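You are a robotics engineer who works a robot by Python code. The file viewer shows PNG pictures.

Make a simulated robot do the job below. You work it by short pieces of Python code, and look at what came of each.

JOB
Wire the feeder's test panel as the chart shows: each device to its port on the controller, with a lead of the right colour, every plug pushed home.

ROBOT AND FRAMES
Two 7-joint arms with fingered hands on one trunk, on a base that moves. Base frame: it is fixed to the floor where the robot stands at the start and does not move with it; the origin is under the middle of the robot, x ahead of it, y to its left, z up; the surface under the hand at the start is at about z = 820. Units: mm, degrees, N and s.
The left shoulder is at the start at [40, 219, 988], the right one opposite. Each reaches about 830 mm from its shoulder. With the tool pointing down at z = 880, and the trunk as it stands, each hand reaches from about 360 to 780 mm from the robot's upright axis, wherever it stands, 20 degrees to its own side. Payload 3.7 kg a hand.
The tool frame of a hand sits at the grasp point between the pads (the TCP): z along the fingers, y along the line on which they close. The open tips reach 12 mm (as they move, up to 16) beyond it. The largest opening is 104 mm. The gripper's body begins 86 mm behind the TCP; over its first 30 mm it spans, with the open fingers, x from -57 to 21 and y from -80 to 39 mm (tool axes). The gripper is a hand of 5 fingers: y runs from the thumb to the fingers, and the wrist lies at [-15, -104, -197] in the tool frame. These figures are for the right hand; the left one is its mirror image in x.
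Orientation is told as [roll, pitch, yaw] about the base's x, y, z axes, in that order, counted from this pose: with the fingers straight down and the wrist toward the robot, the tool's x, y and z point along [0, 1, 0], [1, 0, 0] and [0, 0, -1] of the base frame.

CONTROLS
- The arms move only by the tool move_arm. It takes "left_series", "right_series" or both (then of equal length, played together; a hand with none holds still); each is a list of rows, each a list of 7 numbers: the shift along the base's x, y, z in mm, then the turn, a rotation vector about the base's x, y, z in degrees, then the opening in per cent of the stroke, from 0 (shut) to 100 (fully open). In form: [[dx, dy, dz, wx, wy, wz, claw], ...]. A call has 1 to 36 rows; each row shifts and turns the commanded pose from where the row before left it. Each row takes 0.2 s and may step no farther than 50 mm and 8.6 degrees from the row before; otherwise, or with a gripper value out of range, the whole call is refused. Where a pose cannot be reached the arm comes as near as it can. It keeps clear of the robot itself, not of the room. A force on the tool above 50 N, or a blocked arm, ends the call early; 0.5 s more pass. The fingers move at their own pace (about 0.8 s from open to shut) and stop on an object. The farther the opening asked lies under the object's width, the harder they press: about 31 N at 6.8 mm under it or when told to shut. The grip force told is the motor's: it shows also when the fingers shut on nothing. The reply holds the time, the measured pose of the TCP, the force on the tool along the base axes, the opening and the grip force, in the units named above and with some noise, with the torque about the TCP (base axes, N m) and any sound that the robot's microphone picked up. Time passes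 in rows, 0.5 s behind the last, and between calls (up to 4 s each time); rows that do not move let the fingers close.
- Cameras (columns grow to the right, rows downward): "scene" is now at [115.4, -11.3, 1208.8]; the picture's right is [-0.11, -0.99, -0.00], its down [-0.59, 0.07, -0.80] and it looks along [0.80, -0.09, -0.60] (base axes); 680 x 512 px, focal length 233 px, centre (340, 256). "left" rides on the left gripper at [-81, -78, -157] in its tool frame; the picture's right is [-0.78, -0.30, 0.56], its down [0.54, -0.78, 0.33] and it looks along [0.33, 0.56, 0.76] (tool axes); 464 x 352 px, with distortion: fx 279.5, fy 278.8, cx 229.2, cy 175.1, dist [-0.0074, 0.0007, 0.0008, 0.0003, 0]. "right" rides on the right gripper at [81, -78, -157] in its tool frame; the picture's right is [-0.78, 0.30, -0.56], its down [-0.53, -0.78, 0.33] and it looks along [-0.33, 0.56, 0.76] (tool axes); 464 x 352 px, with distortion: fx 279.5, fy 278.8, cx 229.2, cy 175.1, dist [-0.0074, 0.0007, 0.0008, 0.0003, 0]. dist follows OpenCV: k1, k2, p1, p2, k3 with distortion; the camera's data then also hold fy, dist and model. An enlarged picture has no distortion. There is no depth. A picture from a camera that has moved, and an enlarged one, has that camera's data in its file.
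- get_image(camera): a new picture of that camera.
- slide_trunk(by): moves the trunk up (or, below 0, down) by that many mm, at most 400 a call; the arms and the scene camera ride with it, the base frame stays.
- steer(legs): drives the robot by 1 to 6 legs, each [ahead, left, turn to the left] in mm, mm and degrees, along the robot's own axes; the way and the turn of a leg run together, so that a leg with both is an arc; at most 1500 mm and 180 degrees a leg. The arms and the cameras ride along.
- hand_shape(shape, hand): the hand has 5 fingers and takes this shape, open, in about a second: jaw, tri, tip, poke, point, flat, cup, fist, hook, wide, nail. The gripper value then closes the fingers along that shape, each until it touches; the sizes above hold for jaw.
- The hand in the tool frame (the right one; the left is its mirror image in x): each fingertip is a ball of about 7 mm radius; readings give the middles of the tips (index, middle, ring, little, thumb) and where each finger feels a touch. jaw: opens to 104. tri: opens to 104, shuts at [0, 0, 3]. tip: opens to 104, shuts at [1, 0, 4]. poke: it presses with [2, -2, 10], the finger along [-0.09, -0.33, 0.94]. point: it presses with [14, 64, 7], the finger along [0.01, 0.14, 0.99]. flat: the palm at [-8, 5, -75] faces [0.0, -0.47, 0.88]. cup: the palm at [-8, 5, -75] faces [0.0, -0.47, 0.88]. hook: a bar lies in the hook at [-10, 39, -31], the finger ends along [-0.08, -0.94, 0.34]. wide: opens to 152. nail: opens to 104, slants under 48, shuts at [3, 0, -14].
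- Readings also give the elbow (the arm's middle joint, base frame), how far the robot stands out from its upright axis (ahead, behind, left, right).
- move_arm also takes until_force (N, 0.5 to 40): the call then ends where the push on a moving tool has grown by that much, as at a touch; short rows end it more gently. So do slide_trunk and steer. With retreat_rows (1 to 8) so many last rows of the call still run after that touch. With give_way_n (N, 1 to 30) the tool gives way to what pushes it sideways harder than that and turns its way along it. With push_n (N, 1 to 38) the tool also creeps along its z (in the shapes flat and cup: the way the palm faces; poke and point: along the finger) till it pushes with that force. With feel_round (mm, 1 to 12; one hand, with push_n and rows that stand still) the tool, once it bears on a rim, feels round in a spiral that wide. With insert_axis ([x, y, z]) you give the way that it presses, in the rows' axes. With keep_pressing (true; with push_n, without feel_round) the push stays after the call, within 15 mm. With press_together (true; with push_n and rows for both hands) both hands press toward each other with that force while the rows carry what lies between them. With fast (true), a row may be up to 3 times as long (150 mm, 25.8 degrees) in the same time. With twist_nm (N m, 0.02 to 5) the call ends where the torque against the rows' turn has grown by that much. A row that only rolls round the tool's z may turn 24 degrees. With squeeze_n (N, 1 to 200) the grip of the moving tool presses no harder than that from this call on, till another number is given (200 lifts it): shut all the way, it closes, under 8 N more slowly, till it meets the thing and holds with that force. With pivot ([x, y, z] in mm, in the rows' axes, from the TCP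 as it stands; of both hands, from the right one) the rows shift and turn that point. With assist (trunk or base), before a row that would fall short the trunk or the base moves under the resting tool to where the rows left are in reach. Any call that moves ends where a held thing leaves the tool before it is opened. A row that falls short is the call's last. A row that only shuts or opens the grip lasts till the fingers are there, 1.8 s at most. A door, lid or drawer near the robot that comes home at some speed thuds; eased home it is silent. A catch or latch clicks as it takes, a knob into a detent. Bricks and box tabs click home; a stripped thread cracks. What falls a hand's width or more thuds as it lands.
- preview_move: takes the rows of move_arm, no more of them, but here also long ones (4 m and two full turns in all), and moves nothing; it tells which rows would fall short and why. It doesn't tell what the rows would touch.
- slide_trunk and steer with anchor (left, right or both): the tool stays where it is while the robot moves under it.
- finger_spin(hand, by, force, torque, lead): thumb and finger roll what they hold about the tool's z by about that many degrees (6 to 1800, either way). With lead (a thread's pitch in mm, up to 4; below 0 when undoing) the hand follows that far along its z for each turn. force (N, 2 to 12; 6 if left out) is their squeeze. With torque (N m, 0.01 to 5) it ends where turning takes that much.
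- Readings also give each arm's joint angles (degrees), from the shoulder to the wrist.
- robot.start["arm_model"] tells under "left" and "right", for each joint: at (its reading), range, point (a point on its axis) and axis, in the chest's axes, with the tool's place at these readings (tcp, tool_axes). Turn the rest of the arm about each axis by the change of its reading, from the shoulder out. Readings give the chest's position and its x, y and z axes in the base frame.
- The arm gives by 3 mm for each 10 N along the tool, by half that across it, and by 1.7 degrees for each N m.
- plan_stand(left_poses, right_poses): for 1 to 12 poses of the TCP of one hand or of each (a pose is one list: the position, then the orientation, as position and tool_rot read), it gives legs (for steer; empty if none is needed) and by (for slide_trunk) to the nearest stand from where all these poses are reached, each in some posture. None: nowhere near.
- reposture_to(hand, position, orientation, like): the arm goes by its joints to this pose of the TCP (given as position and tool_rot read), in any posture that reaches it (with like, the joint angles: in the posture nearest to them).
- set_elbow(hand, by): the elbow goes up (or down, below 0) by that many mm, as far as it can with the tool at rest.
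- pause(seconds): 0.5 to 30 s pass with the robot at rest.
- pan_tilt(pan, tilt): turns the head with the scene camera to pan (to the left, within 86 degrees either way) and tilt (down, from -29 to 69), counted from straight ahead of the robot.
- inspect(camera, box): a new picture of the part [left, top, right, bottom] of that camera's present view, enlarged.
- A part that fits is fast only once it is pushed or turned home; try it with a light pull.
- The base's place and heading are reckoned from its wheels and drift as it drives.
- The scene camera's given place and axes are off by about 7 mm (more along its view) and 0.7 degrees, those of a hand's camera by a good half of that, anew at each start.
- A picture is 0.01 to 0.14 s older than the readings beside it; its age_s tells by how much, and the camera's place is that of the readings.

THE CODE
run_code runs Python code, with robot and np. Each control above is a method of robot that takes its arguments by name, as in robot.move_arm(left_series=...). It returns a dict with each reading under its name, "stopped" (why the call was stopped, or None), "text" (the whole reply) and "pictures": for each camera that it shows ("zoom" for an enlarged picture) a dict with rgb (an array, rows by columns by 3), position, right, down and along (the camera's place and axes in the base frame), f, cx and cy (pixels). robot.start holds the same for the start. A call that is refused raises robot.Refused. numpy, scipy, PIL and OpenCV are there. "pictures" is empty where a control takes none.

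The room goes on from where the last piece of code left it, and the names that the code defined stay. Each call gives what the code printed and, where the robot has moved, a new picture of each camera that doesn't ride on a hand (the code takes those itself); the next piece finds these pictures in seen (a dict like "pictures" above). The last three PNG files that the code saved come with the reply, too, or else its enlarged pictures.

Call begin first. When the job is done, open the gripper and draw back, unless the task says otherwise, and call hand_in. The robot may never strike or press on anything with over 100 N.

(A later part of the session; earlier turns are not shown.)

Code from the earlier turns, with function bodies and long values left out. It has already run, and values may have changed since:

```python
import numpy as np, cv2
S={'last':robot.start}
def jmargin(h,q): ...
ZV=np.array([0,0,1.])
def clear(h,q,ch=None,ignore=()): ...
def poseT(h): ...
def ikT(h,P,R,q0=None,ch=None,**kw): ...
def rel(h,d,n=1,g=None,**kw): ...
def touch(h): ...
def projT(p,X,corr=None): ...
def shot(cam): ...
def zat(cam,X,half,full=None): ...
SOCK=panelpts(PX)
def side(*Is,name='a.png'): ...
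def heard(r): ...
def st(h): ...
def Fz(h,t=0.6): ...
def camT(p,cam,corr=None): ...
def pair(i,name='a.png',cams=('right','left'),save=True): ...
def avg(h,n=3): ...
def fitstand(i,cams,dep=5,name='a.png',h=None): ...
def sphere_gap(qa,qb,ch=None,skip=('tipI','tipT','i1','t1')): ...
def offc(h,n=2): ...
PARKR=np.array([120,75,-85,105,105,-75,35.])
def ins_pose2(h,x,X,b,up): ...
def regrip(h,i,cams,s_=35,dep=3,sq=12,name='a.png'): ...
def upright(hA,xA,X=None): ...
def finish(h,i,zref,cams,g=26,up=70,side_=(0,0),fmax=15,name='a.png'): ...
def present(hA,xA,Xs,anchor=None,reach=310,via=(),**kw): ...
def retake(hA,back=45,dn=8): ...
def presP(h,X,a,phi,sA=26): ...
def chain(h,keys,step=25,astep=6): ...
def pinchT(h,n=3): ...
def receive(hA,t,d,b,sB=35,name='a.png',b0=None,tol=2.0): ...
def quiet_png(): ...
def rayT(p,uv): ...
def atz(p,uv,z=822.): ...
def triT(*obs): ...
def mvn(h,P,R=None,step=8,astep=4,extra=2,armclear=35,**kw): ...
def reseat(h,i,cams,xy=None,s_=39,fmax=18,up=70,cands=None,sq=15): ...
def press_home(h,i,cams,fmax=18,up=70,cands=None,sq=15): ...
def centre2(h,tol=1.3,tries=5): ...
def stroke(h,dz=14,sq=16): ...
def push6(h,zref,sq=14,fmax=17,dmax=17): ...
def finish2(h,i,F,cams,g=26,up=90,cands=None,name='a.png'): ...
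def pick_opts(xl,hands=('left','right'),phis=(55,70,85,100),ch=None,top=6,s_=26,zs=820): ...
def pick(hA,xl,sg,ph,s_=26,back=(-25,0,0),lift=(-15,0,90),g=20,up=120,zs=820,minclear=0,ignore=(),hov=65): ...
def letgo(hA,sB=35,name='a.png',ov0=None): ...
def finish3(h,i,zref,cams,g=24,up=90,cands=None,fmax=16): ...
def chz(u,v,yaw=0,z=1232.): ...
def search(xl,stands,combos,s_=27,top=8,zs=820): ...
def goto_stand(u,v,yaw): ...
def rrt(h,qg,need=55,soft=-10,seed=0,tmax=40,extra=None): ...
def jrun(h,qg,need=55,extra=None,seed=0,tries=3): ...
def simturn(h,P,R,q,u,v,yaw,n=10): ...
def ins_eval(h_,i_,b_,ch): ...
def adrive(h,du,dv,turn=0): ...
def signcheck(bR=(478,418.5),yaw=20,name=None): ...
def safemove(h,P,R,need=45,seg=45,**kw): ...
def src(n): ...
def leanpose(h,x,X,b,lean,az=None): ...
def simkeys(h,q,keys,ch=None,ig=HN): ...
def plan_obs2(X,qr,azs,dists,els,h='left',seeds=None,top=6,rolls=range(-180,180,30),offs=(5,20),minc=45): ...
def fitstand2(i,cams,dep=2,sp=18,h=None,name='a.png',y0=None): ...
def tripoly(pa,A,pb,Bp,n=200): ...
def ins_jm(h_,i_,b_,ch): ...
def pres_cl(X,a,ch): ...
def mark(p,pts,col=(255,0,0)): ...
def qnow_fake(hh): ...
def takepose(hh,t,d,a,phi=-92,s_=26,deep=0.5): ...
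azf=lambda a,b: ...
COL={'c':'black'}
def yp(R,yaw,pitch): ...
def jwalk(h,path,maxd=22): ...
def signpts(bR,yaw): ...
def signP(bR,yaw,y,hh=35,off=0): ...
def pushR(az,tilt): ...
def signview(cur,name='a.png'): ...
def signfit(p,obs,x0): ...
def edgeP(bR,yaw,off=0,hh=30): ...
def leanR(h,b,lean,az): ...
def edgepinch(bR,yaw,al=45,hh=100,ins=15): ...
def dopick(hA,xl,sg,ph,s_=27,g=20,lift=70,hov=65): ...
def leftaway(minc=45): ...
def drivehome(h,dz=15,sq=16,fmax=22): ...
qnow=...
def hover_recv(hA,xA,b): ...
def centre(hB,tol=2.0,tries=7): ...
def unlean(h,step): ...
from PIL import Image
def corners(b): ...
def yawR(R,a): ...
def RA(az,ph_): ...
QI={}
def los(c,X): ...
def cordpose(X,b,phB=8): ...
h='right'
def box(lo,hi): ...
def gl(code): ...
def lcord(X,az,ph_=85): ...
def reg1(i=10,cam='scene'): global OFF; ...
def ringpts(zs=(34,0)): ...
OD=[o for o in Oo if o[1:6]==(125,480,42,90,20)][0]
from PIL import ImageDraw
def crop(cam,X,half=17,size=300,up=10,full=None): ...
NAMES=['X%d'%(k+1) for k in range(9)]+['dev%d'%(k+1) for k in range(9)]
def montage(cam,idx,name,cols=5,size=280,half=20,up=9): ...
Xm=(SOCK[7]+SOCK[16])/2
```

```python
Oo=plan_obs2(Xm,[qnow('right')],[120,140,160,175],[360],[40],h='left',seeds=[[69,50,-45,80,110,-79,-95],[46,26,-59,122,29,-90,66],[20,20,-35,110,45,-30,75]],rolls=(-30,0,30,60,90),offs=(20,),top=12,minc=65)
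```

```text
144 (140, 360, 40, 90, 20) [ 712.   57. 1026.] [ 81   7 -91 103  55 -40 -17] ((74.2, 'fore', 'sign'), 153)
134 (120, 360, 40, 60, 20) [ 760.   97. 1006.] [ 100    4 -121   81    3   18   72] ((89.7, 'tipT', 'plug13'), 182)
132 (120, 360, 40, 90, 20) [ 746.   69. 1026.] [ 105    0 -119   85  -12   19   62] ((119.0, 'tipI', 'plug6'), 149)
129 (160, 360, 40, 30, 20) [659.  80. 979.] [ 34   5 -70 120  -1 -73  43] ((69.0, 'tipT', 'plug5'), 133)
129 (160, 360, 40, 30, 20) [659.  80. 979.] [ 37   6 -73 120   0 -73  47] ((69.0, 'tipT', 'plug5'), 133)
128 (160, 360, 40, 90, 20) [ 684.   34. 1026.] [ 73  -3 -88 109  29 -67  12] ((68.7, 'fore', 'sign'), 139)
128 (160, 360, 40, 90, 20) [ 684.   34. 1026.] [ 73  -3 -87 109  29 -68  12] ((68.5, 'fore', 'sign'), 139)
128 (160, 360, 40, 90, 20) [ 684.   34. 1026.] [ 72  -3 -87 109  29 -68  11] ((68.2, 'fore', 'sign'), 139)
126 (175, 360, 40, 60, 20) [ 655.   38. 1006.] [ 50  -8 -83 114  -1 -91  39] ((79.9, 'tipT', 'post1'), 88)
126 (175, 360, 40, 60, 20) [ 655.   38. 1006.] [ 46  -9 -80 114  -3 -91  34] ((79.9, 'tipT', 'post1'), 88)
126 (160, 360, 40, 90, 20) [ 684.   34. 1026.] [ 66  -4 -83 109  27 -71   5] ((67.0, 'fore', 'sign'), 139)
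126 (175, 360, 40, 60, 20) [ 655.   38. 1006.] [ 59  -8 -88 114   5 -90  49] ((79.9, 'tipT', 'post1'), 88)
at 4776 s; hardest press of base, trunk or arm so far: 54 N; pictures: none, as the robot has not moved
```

```python
jwalk('left',rrt('left',Oo[0][8],need=62)); print(clear('left',qnow('left')))
montage('left',[3,4,5,6,7,8],'a.png',cols=3,size=360,half=15,up=4); montage('left',[12,13,14,15,16,17],'b.png',cols=3,size=360,half=15,up=4); Image.fromarray(shot('left')['rgb']).resize((928,704),Image.LANCZOS).save('c.png')
```

```text
left T [ 711.    56.8 1024.1] F [-0.9  0.7 -0.2] w 26.2 gf 0.2 q [ 80   7 -89 104  55 -42 -17] clr (70.6, 'fore', 'sign') []
(70.6, 'fore', 'sign')
at 4782 s; hardest press of base, trunk or arm so far: 54 N; pictures: scene, a.png, b.png, c.png
```

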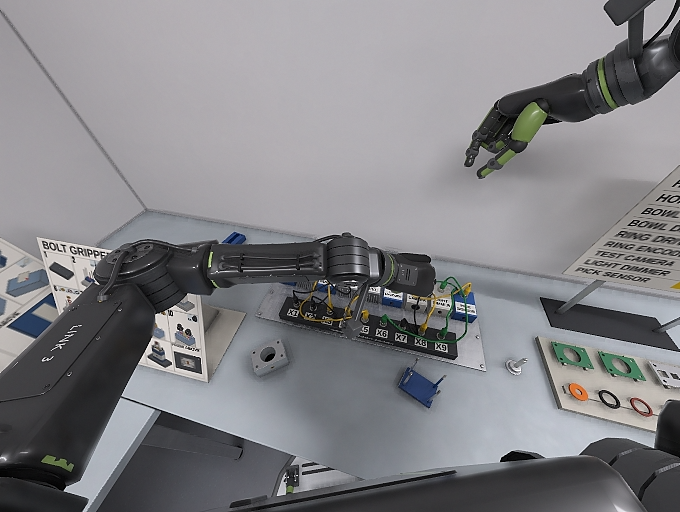

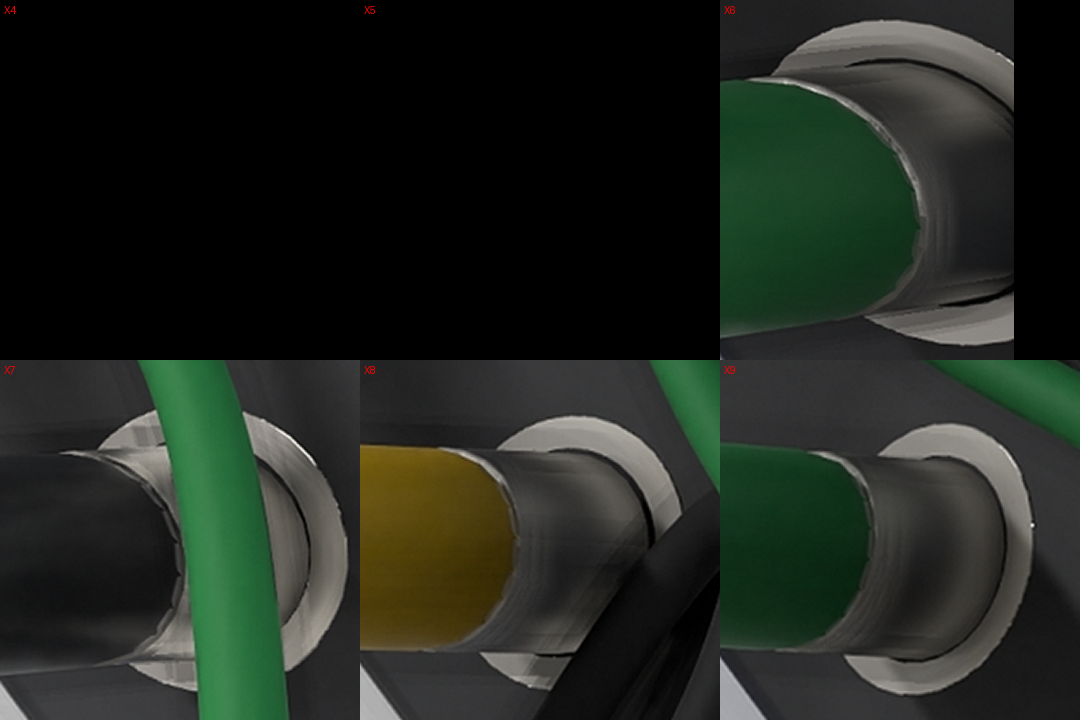

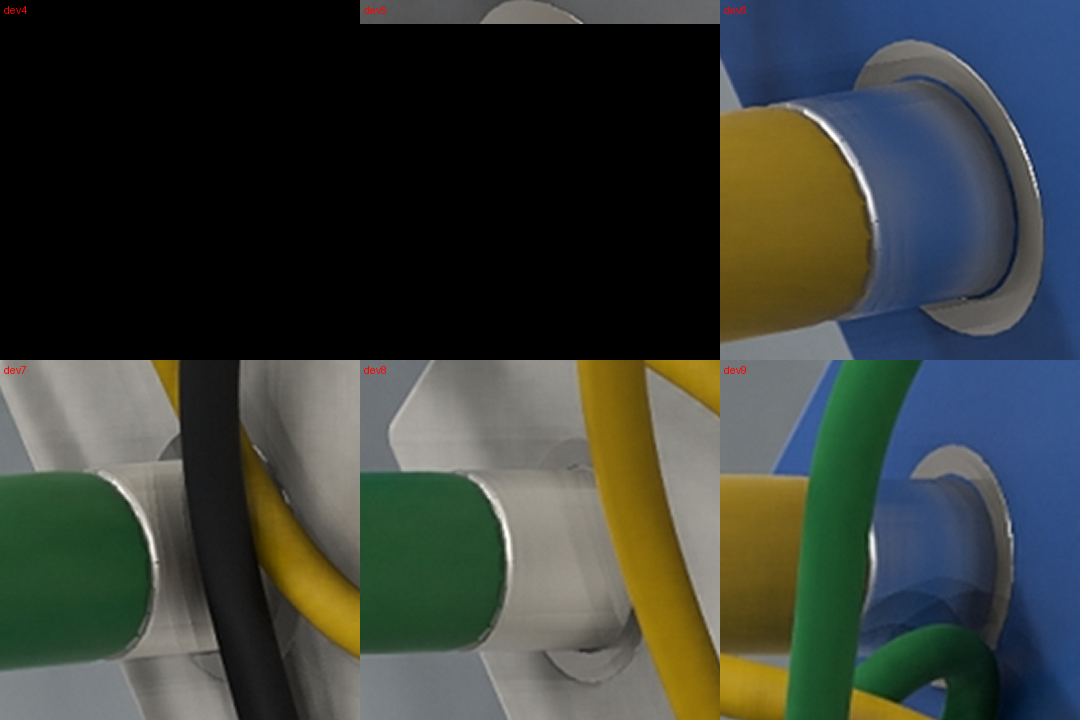

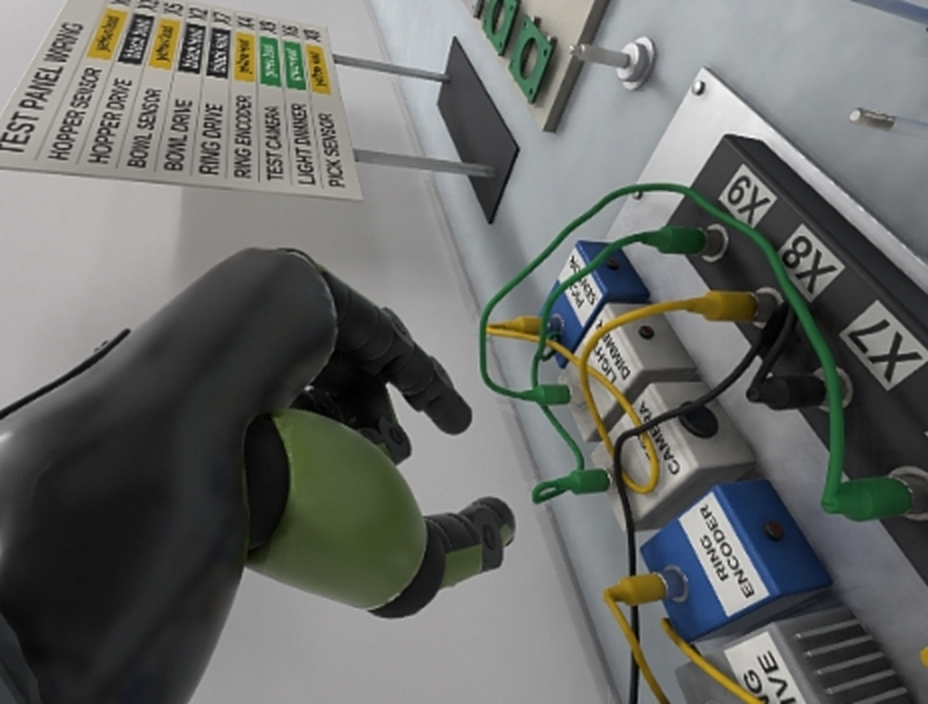

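```python
i=9; COL['c']='yellow'
q,e=ikT('left',OD[6],OD[7],OD[8]); print(np.round(q),e,clear('left',q))
path=rrt('left',q,need=62); print([np.round(k).astype(int).tolist() for k in path]); jwalk('left',path)
xs=np.array([35.4,0.5,0,3,0])
Pi,Ri=ins_pose2(h,xs,SOCK[i],58,-9); qi,e=ikT(h,Pi,Ri,QI[10,60]); qh,e2=ikT(h,Pi+ZV*120,Ri,qi)
print(np.round(qi),e,jmargin(h,qi),clear(h,qi,ignore=('plug9','dev0')),sphere_gap(qnow('left'),qi),sphere_gap(qnow('left'),qh),clear(h,qh))
```

```text
[  81.   32.  -52.   48.  114.  -96. -119.] 0.06905815577093104 (88.9, 'cam', 'sign')
[[81, 32, -52, 48, 114, -96, -119]]
left T [ 755.6  516.8 1126. ] F [ 0.2  0.1 -0.4] w 26.2 gf 0.0 q [  81   33  -51   48  113  -97 -119] clr (91.2, 'cam', 'sign') []
[ 74.  -2. -88.  44.  64. -45.  16.] 0.005812673205878374 21.083942003932023 (17.8, 'tipT', 'dev1') (101, 'i1', 'cam') (65, 'i2', 'cam') (85.0, 'tipT', 'plug10')
at 4787 s; hardest press of base, trunk or arm so far: 54 N; pictures: scene
```

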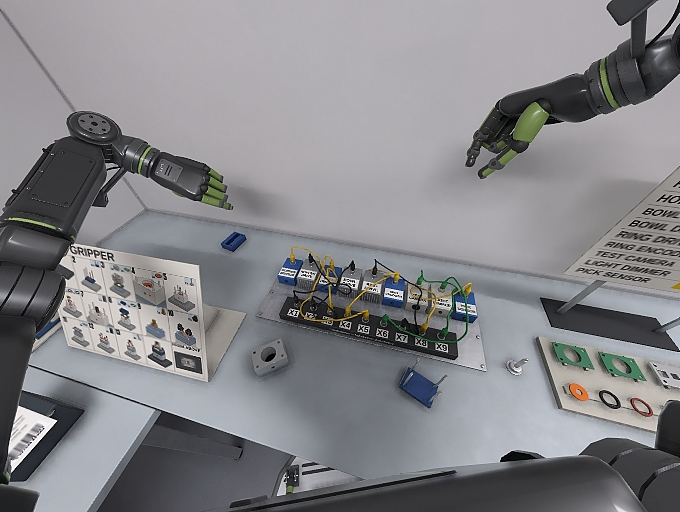

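```python
Pi,Ri=ins_pose2(h,xs,SOCK[i],52,-9); qh,e2=ikT(h,Pi+ZV*120,Ri,qi); jrun(h,qh,need=55); rel(h,[0,0,0],g=26,n=2,squeeze_n=18)
mvn(h,Pi+ZV*65,Ri,step=10); st(h); SHIFT={}
cams=('right','left','scene'); y,(t,d)=fitstand(i,cams,dep=8.5,h=h,name='a.png'); print(t,d,Pi)
side(*[mark(zat(c_,[SOCK[i],SOCK[i]+ZV*90],25),[SOCK[i],SOCK[i]+ZV*45,poseT(h)[0]]) for c_ in cams],name='b.png')
```

```text
path [[86, 1, -86, 54, 65, -58, 27]]
right T [ 829.7  411.2 1013.1] F [0.  0.  0.2] w 16.7 gf 0.0 q [ 86   2 -85  56  65 -59  28] clr (87.5, 'tipT', 'plug10') []
right T [829.1 412.3 957.4] F [ 0.2 -0.3  0.2] w 22.9 gf 0.1 q [ 80   1 -87  53  62 -54  28] clr (35.3, 'tipT', 'plug9') []
standing [ 0.2 -0.4  9.8 -2.   3.5] 0.87
[830.4 411.6 856.4] [-0.   0.1 -1. ] [830.1 411.8 892.6]
at 4794 s; hardest press of base, trunk or arm so far: 54 N; pictures: scene, a.png, b.png
```

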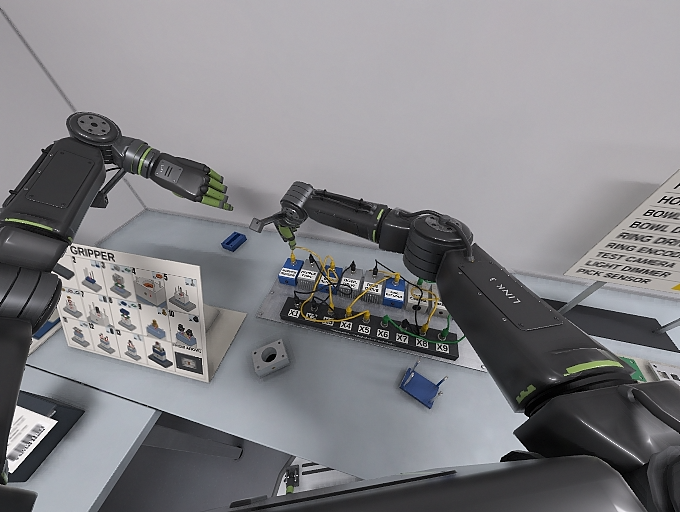

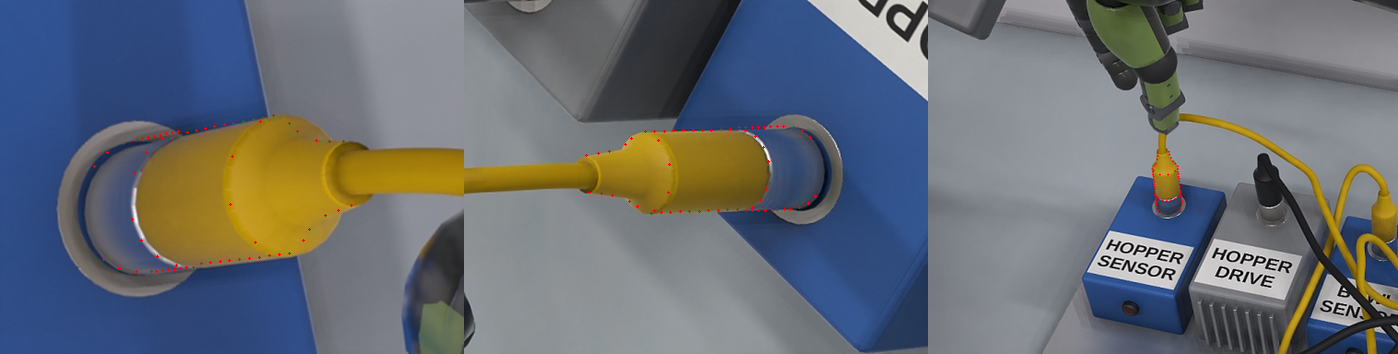

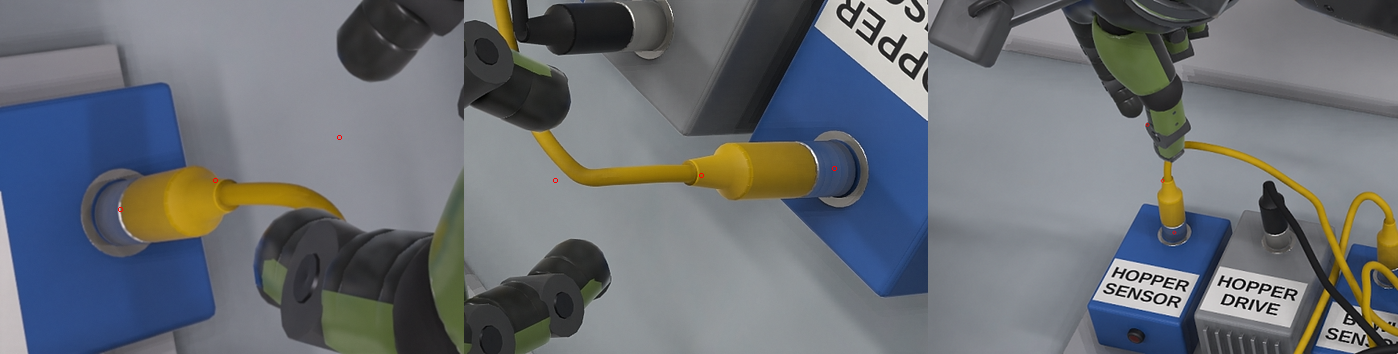

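```python
Pn=t-d*33-Ri@[0.5,0,3.4]; print(Pn)
mvn(h,Pn+ZV*35,Ri,step=8); r=rel(h,Pn-poseT(h)[0],n=7,until_force=3); print(r['stopped']); ee=Pn-poseT(h)[0]; rel(h,ee*0.7,n=2); st(h)
for k in range(4):
    r=rel(h,[0,0,0],g=0,n=5,squeeze_n=4); oc=offc(h,4); F=Fz(h,.5); print('try',k,oc,r[h+'_grip_width'],F)
    if oc is None or abs(oc[0])<1.5: break
    rel(h,[0,0,0],g=24); rel(h,Ri[:,0]*np.clip(oc[0]*0.4,-2,2),n=1); rel(h,[0,0,0],n=2)
ims=pair(i,name='b.png',cams=cams)
```

```text
[831.7 409.4 892.7]
stopped in row 7 (right hand): the force on the tool changed by as much as was asked; the commanded pose now lies on the row's line, as far along as the tool got
right T [832.9 407.8 895.7] F [ 2.4 -1.5  3.3] w 24.5 gf 0.1 q [ 75  -1 -89  48  58 -48  28] clr (1.3, 'tipI', 'plug9') []
try 0 [ 5.1 -0.  -0.3] 1.0 [ 4.3 -1.3  4.3]
try 1 [ 2.3  0.  -0.4] 5.6 [ 0.9 -0.7  0.5]
try 2 [-1.9  0.   0.4] 9.7 [ 0.4 -1.3  0. ]
try 3 [ 0.2  0.  -1.8] 9.6 [1.4 0.4 0.7]
at 4824 s; hardest press of base, trunk or arm so far: 54 N; pictures: scene, b.png
```

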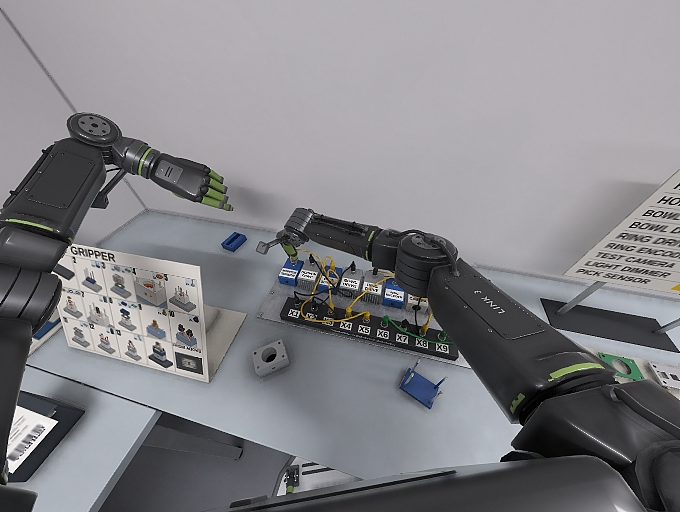

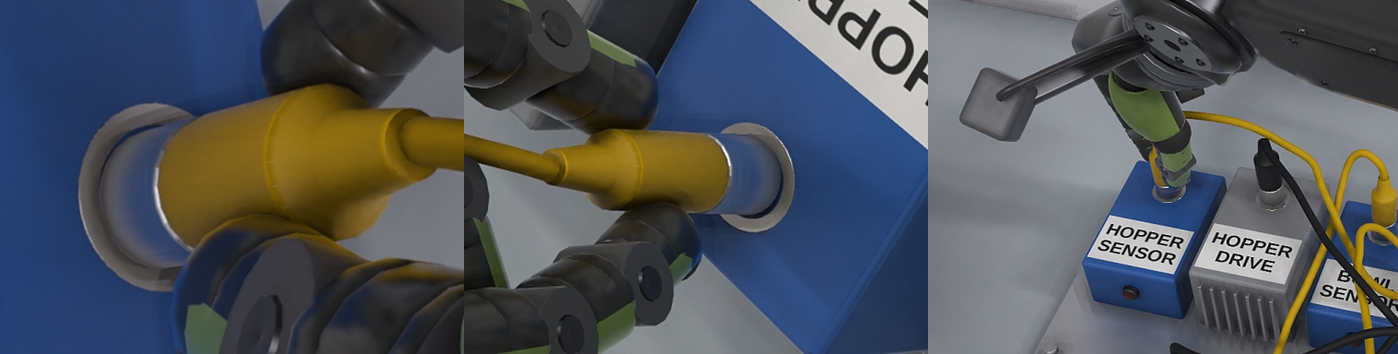

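```python
st(h); rel(h,[0,0,0],g=0,n=3,squeeze_n=22); print(avg(h,1),Fz(h,.5)); z0=poseT(h)[0][2]; F=Fz(h,.5)
for k in range(6):
    lat=np.clip(F[:2]*0.5,-1.2,1.2)*(np.abs(F[:2])>0.9)
    r=rel(h,[lat[0],lat[1],-(6 if k==0 else 3)],n=2); F=Fz(h,.5); print('%.1f'%(z0-poseT(h)[0][2]),F,heard(r),r[h+'_grip_width'],poseT(h)[0])
    if F[2]>19 or r[h+'_grip_width']<3 or np.linalg.norm(F[:2])>6: break
ims=pair(i,name='b.png',cams=cams)
```

```text
right T [829.8 411.4 894.4] F [1.4 0.4 0.7] w 9.5 gf 4.0 q [ 75  -2 -90  47  58 -48  29] clr (1.9, 'tipI', 'plug9') []
w 5.7 gf 10.2 tips [[1.5, 10.9, 4.2], [-0.5, -14.2, 3.2]] touch [[2.1, 6.0, 4.8], [-0.1, -8.7, 3.2]] [ 0.7 -0.   0.6]
0.8 [ 0.8 -0.8  9.3] [] 5.4 [830.9 410.2 894.1]
1.1 [ 1.4 -0.3 11.6] [] 5.1 [830.9 410.4 893.8]
3.5 [ 2.7 -0.2 13.4] [] 5.2 [831.7 413.  891.4]
4.6 [ 3.4 -1.3 14.3] [] 5.3 [834.3 412.4 890.3]
10.3 [12.   7.7  9.4] [] 3.6 [838.  413.2 884.6]
at 4833 s; hardest press of base, trunk or arm so far: 54 N; pictures: scene, b.png
```

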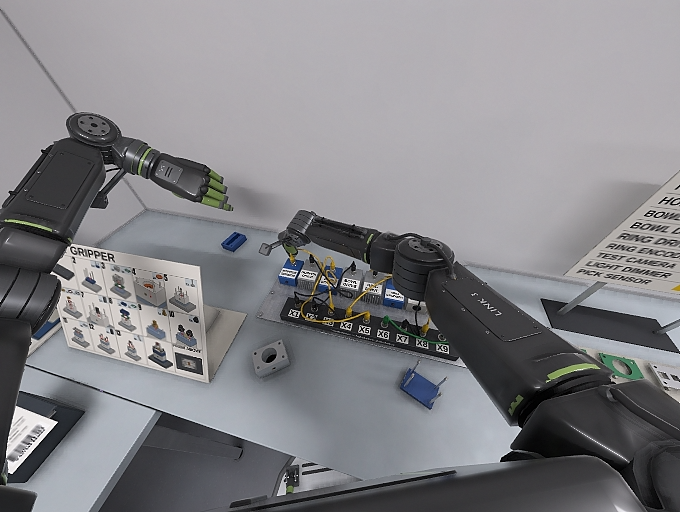

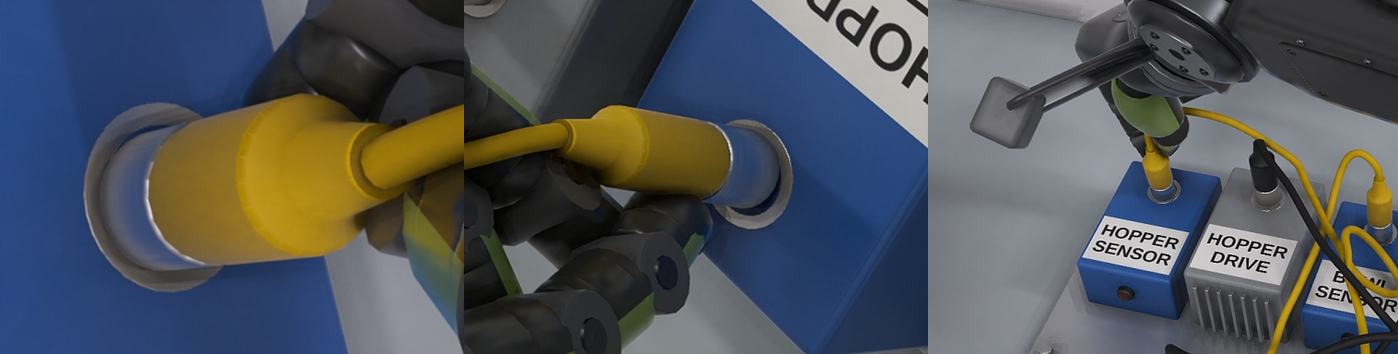

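```python
r=rel(h,[0,0,3],g=26,n=3,squeeze_n=18); print(Fz(h,.5),heard(r),poseT(h)[0])
r=rel(h,[0,0,70],n=8,until_force=4); print(heard(r),r['stopped']); st(h)
y,(t,d)=fitstand(i,cams,dep=8.5,h=h,name='a.png'); side(*[zat(c_,SOCK[i]+ZV*6,14)['rgb'] for c_ in cams],name='b.png')
```

```text
[ 0.1  0.6 -1.3] [] [832.9 410.6 879.5]
[] stopped in row 2 (right hand): the force on the tool changed by as much as was asked; the commanded pose now lies on the row's line, as far along as the tool got
right T [834.  411.1 882.4] F [ 0.   0.9 -4.4] w 25.6 gf 0.0 q [ 73  -2 -89  45  57 -46  27] clr (2.9, 'tipT', 'plug9') []
standing [ 0.2 -0.4 10.   0.7  3.2] 0.71
at 4836 s; hardest press of base, trunk or arm so far: 54 N; pictures: scene, a.png, b.png
```

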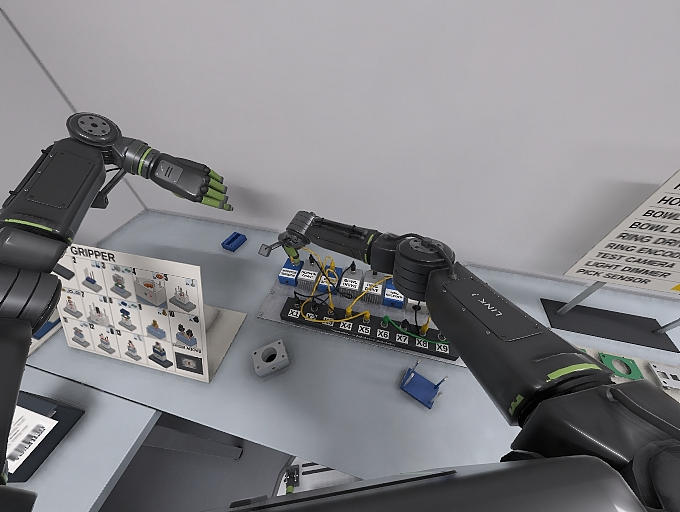

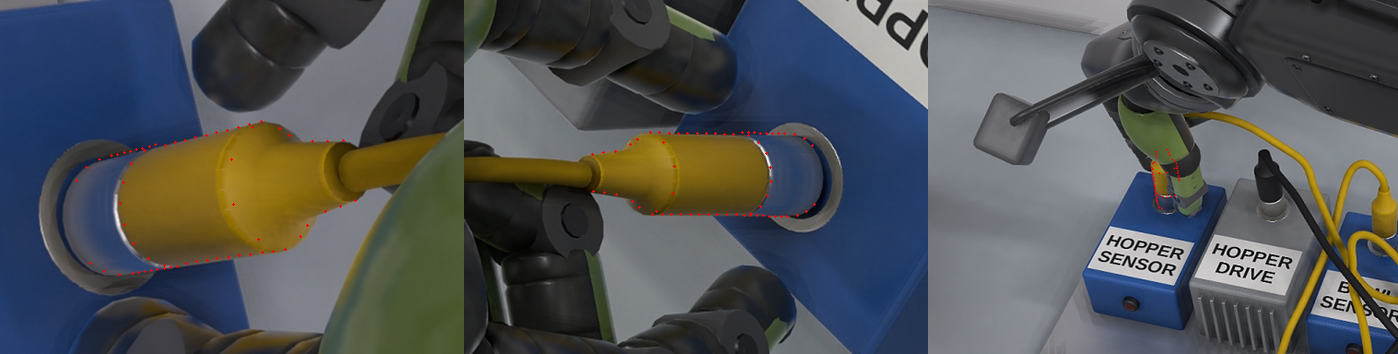

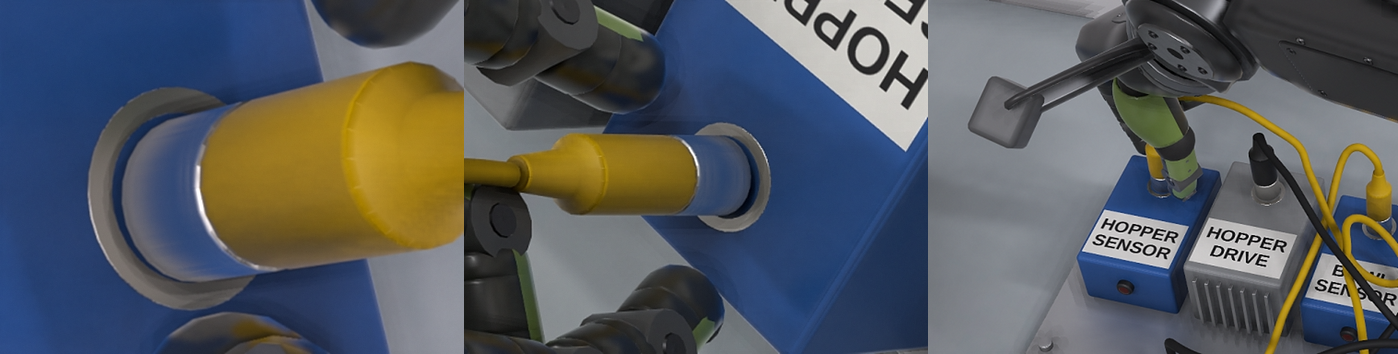

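```python
print(Fz(h,1),touch(h),S['last']['right_fingertips'])
Image.fromarray(zat('left',SOCK[i]+[10,-10,55],70)['rgb']).resize((928,704),Image.LANCZOS).save('a.png')
Image.fromarray(zat('scene',SOCK[i]+[10,-25,50],70)['rgb']).save('b.png')
Image.fromarray(shot('right')['rgb']).resize((928,704),Image.LANCZOS).save('c.png')
```

```text
[-0.3 -0.4 -4.8] None [[0.7, 20.8, 4.1], [-8.0, -3.9, -46.9], [-24.9, -6.8, -54.5], [-37.0, -8.0, -62.2], [1.1, -21.7, 2.0]]
at 4837 s; hardest press of base, trunk or arm so far: 54 N; pictures: scene, a.png, b.png, c.png
```

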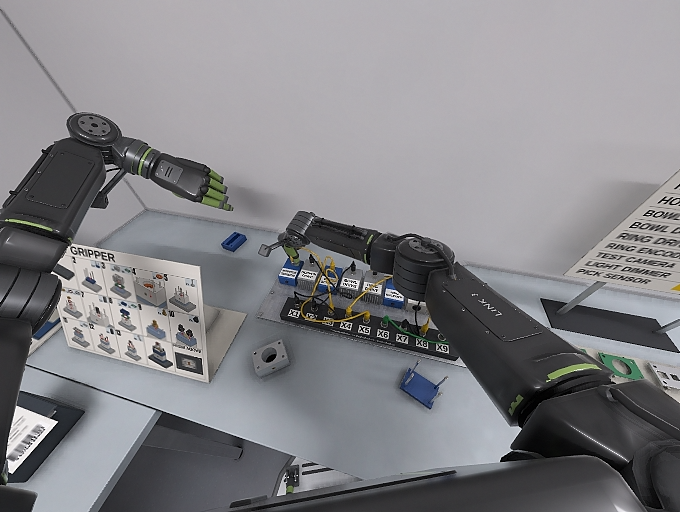

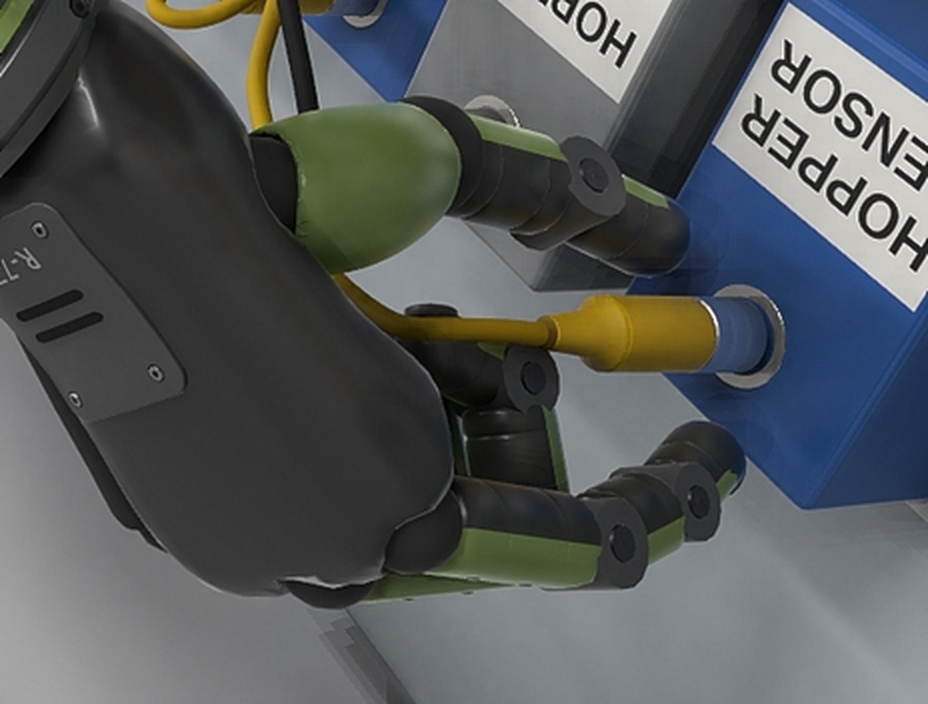

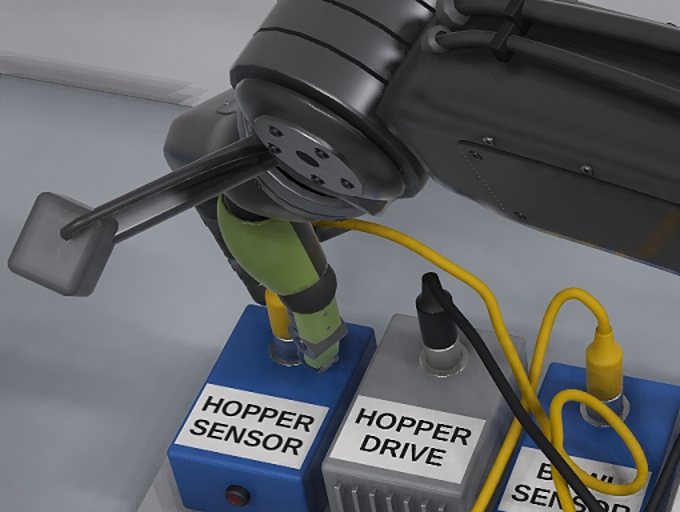

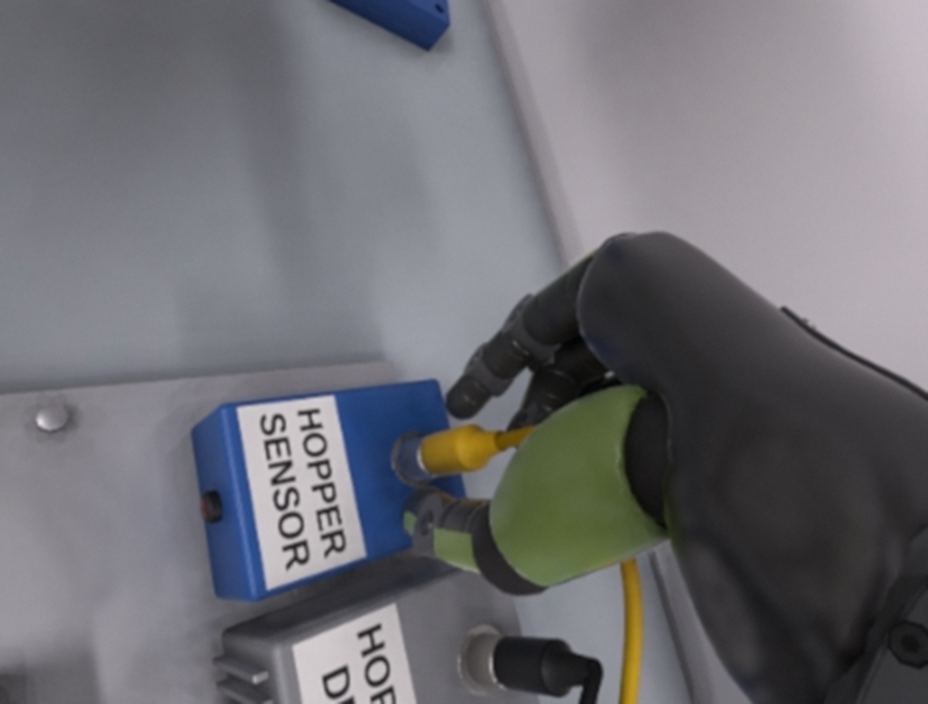

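```python
rel(h,[0,0,-3],n=2); print(Fz(h,1))
rel(h,[0,0,0],g=36,n=2); r=rel(h,[10,5,0],n=5,until_force=3); print(Fz(h,1),r['stopped'],poseT(h)[0])
I1=zat('left',SOCK[i]+[10,-10,55],70)['rgb']
r=rel(h,[1,0,25],n=8,until_force=2); print(Fz(h,1),r['stopped'],heard(r),poseT(h)[0])
side(I1,zat('left',SOCK[i]+[10,-10,55],70)['rgb'],zat('scene',SOCK[i]+[10,-25,50],70)['rgb'],name='a.png')
```

```text
[ 0.9  0.3 -2.1]
[ 0.1  0.9 -1.9] None [843.6 416.5 882.2]
[-0.7 -0.4 -3.1] stopped in row 3 (right hand): the force on the tool changed by as much as was asked; the commanded pose now lies on the row's line, as far along as the tool got [] [844.5 415.7 883.8]
at 4845 s; hardest press of base, trunk or arm so far: 54 N; pictures: scene, a.png
```

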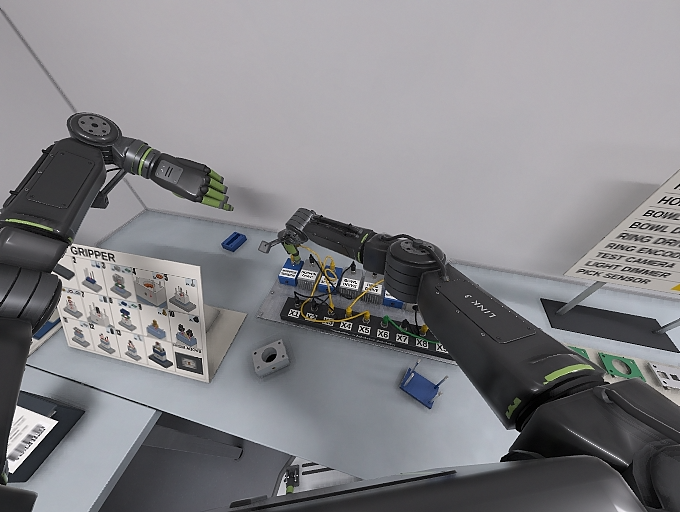

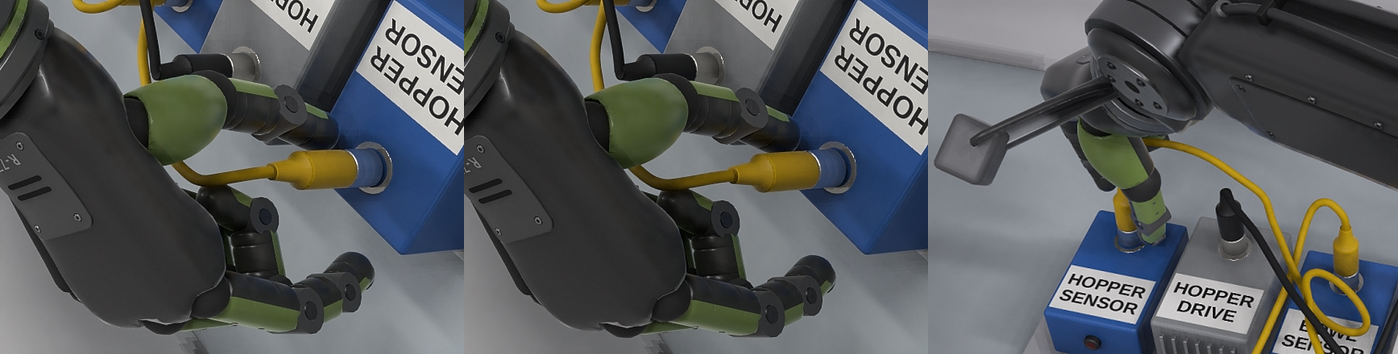

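```python
rel(h,[-3,-1.5,-3],n=3); print(Fz(h,1))
P_,R_=poseT(h); M=P_+R_@np.array(S['last']['right_fingertips'][1]); print(P_,M,S['last']['right_fingertips'])
Image.fromarray(zat('left',M,22)['rgb']).resize((928,704),Image.LANCZOS).save('a.png')
Image.fromarray(zat('scene',M,40)['rgb']).save('b.png')
print(S['last']['text'])
```

```text
[ 0.2 -0.1  0. ]
[840.3 414.8 882.3] [842.6 408.2 930. ] [[-0.7, 26.4, 4.4], [-8.9, -3.8, -47.2], [-24.9, -6.8, -54.5], [-37.0, -8.0, -62.2], [-0.4, -27.0, 2.8]]
time: 4846.8
left_position: [807.4, 434.4, 1124.0]
left_tool_rot: [36.4, -3.6, -112.5]
left_wrist_force: [0.0, -1.0, 0.2]
left_mean force: [-0.28, 0.11, 0.12]
left_torque: [-0.01, -0.02, 0.03]
left_grip_width: 26.2
left_gripper_force: 0.0
left_shape: tip
left_fingertips: [[-0.4, 20.3, 3.8], [8.5, -4.1, -47.2], [25.6, -7.1, -55.1], [36.8, -8.3, -62.0], [-0.4, -20.8, 3.6]]
left_joint angles: [81.1, 33.4, -52.4, 49.6, 114.5, -95.7, -119.0]
left_elbow: [475.6, 528.5, 1202.7]
right_position: [883.2, 323.6, 882.3]
right_tool_rot: [-3.6, 0.1, 45.4]
right_wrist_force: [0.2, -0.1, 0.0]
right_mean force: [0.06, -0.09, -1.1]
right_torque: [-0.01, -0.01, 0.01]
right_grip_width: 35.3
right_gripper_force: 0.0
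right_shape: tip
right_fingertips: [[-0.7, 26.4, 4.4], [-8.9, -3.8, -47.2], [-24.9, -6.8, -54.5], [-37.0, -8.0, -62.2], [-0.4, -27.0, 2.8]]
right_joint angles: [72.9, -4.5, -87.5, 40.1, 58.5, -45.5, 23.4]
right_elbow: [657.3, 0.7, 1139.0]
trunk travel left (down, up): [-470.0, 1.0]
robot x, y, heading: [281.7, 77.0, 16.0]
stands out: [699.0, 288.0, 457.0, 275.0]
chest position: [284.5, 78.9, 1231.6]
chest axes: [[0.9612, 0.2757, -0.0041], [-0.2757, 0.9612, -0.0015], [0.0035, 0.0026, 1.0]]
head pan, tilt: [-7.9, 46.9]
hardest press of base, trunk or arm so far: 54 N
stops so far: 1
at 4847 s; hardest press of base, trunk or arm so far: 54 N; pictures: scene, a.png, b.png
```

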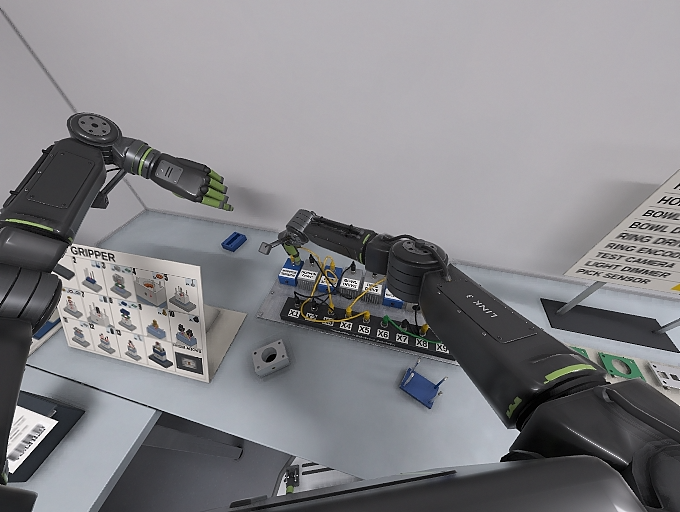

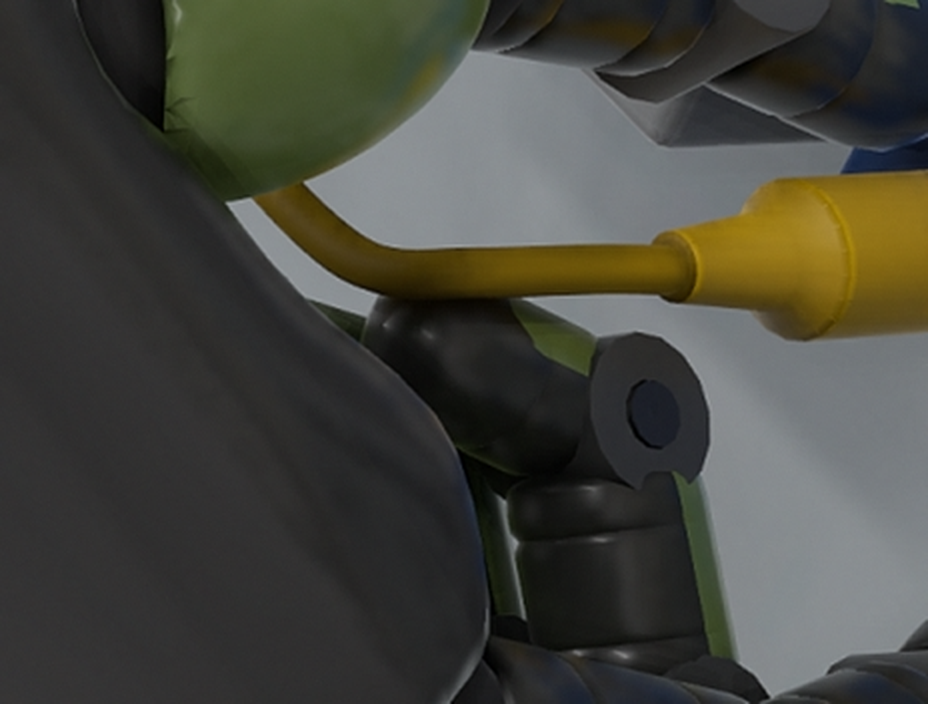

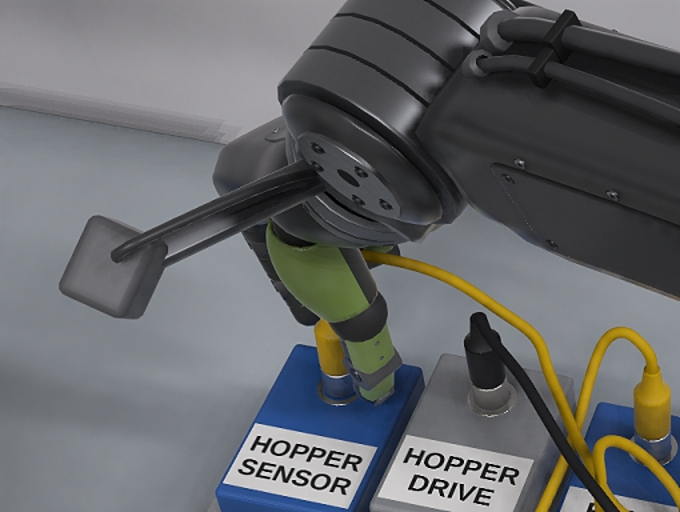

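```python
ims=[]
def lookM():
    P_,R_=poseT(h); M=P_+R_@np.array([-8.5,-3.8,-47]); return zat('left',M+[0,0,-8],26)['rgb']
rel(h,[0,0,-2],g=50,n=3); print(Fz(h,1),poseT(h)[0]); ims.append(lookM())
for k in range(2):
    r=rel(h,[5.5,3,0],n=3,until_force=2.5); print(Fz(h,1),r['stopped'],poseT(h)[0]); ims.append(lookM())
side(*ims,name='a.png'); side(zat('scene',SOCK[i]+[10,-25,50],55)['rgb'],name='b.png')
```

```text
[0.5 0.9 0.3] [839.3 415.2 879. ]
[-0.4 -0.7 -0.6] None [846.2 416.6 879.7]
[-0.4  0.1 -0.7] None [852.4 421.6 880.4]
at 4853 s; hardest press of base, trunk or arm so far: 54 N; pictures: scene, a.png, b.png
```

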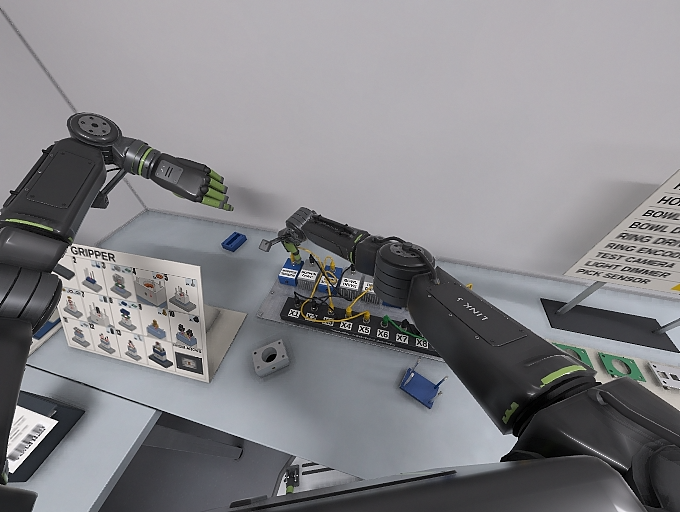

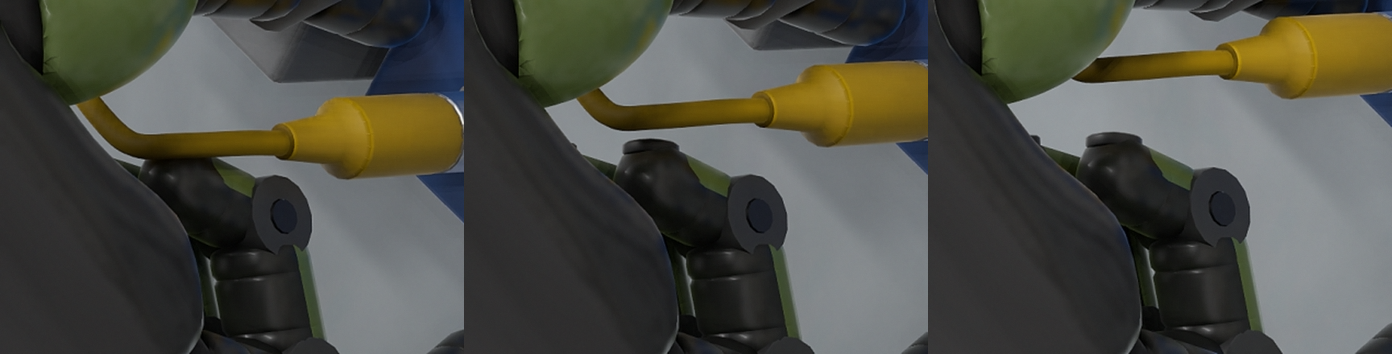

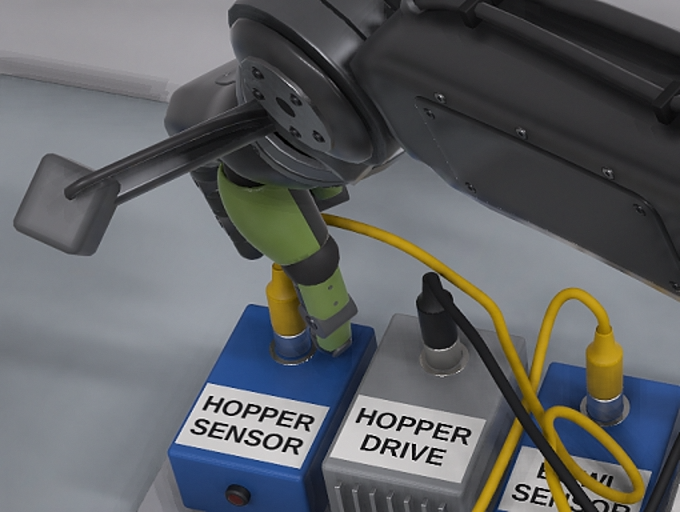

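```python
rel(h,[-1.5,-1.5,0],n=1)
r=rel(h,[0,0,30],n=8,until_force=2); print(Fz(h,1),r['stopped'],heard(r),poseT(h)[0]); I1=zat('left',SOCK[i]+[10,-10,55],60)['rgb']
if not r['stopped']:
    r=rel(h,[-5,-4,55],n=10,until_force=2); print(Fz(h,1),r['stopped'],heard(r),poseT(h)[0])
side(I1,zat('left',SOCK[i]+[10,-10,55],60)['rgb'],zat('scene',SOCK[i]+[10,-25,50],60)['rgb'],name='a.png')
montage('left',[9,10,11],'b.png',cols=3,size=360,half=14,up=4)
```

```text
[0.7 0.5 0.4] None [] [849.9 418.8 908.6]
[ 0.3 -0.1 -0.3] None [] [845.9 413.9 964.7]
at 4861 s; hardest press of base, trunk or arm so far: 54 N; pictures: scene, a.png, b.png
```

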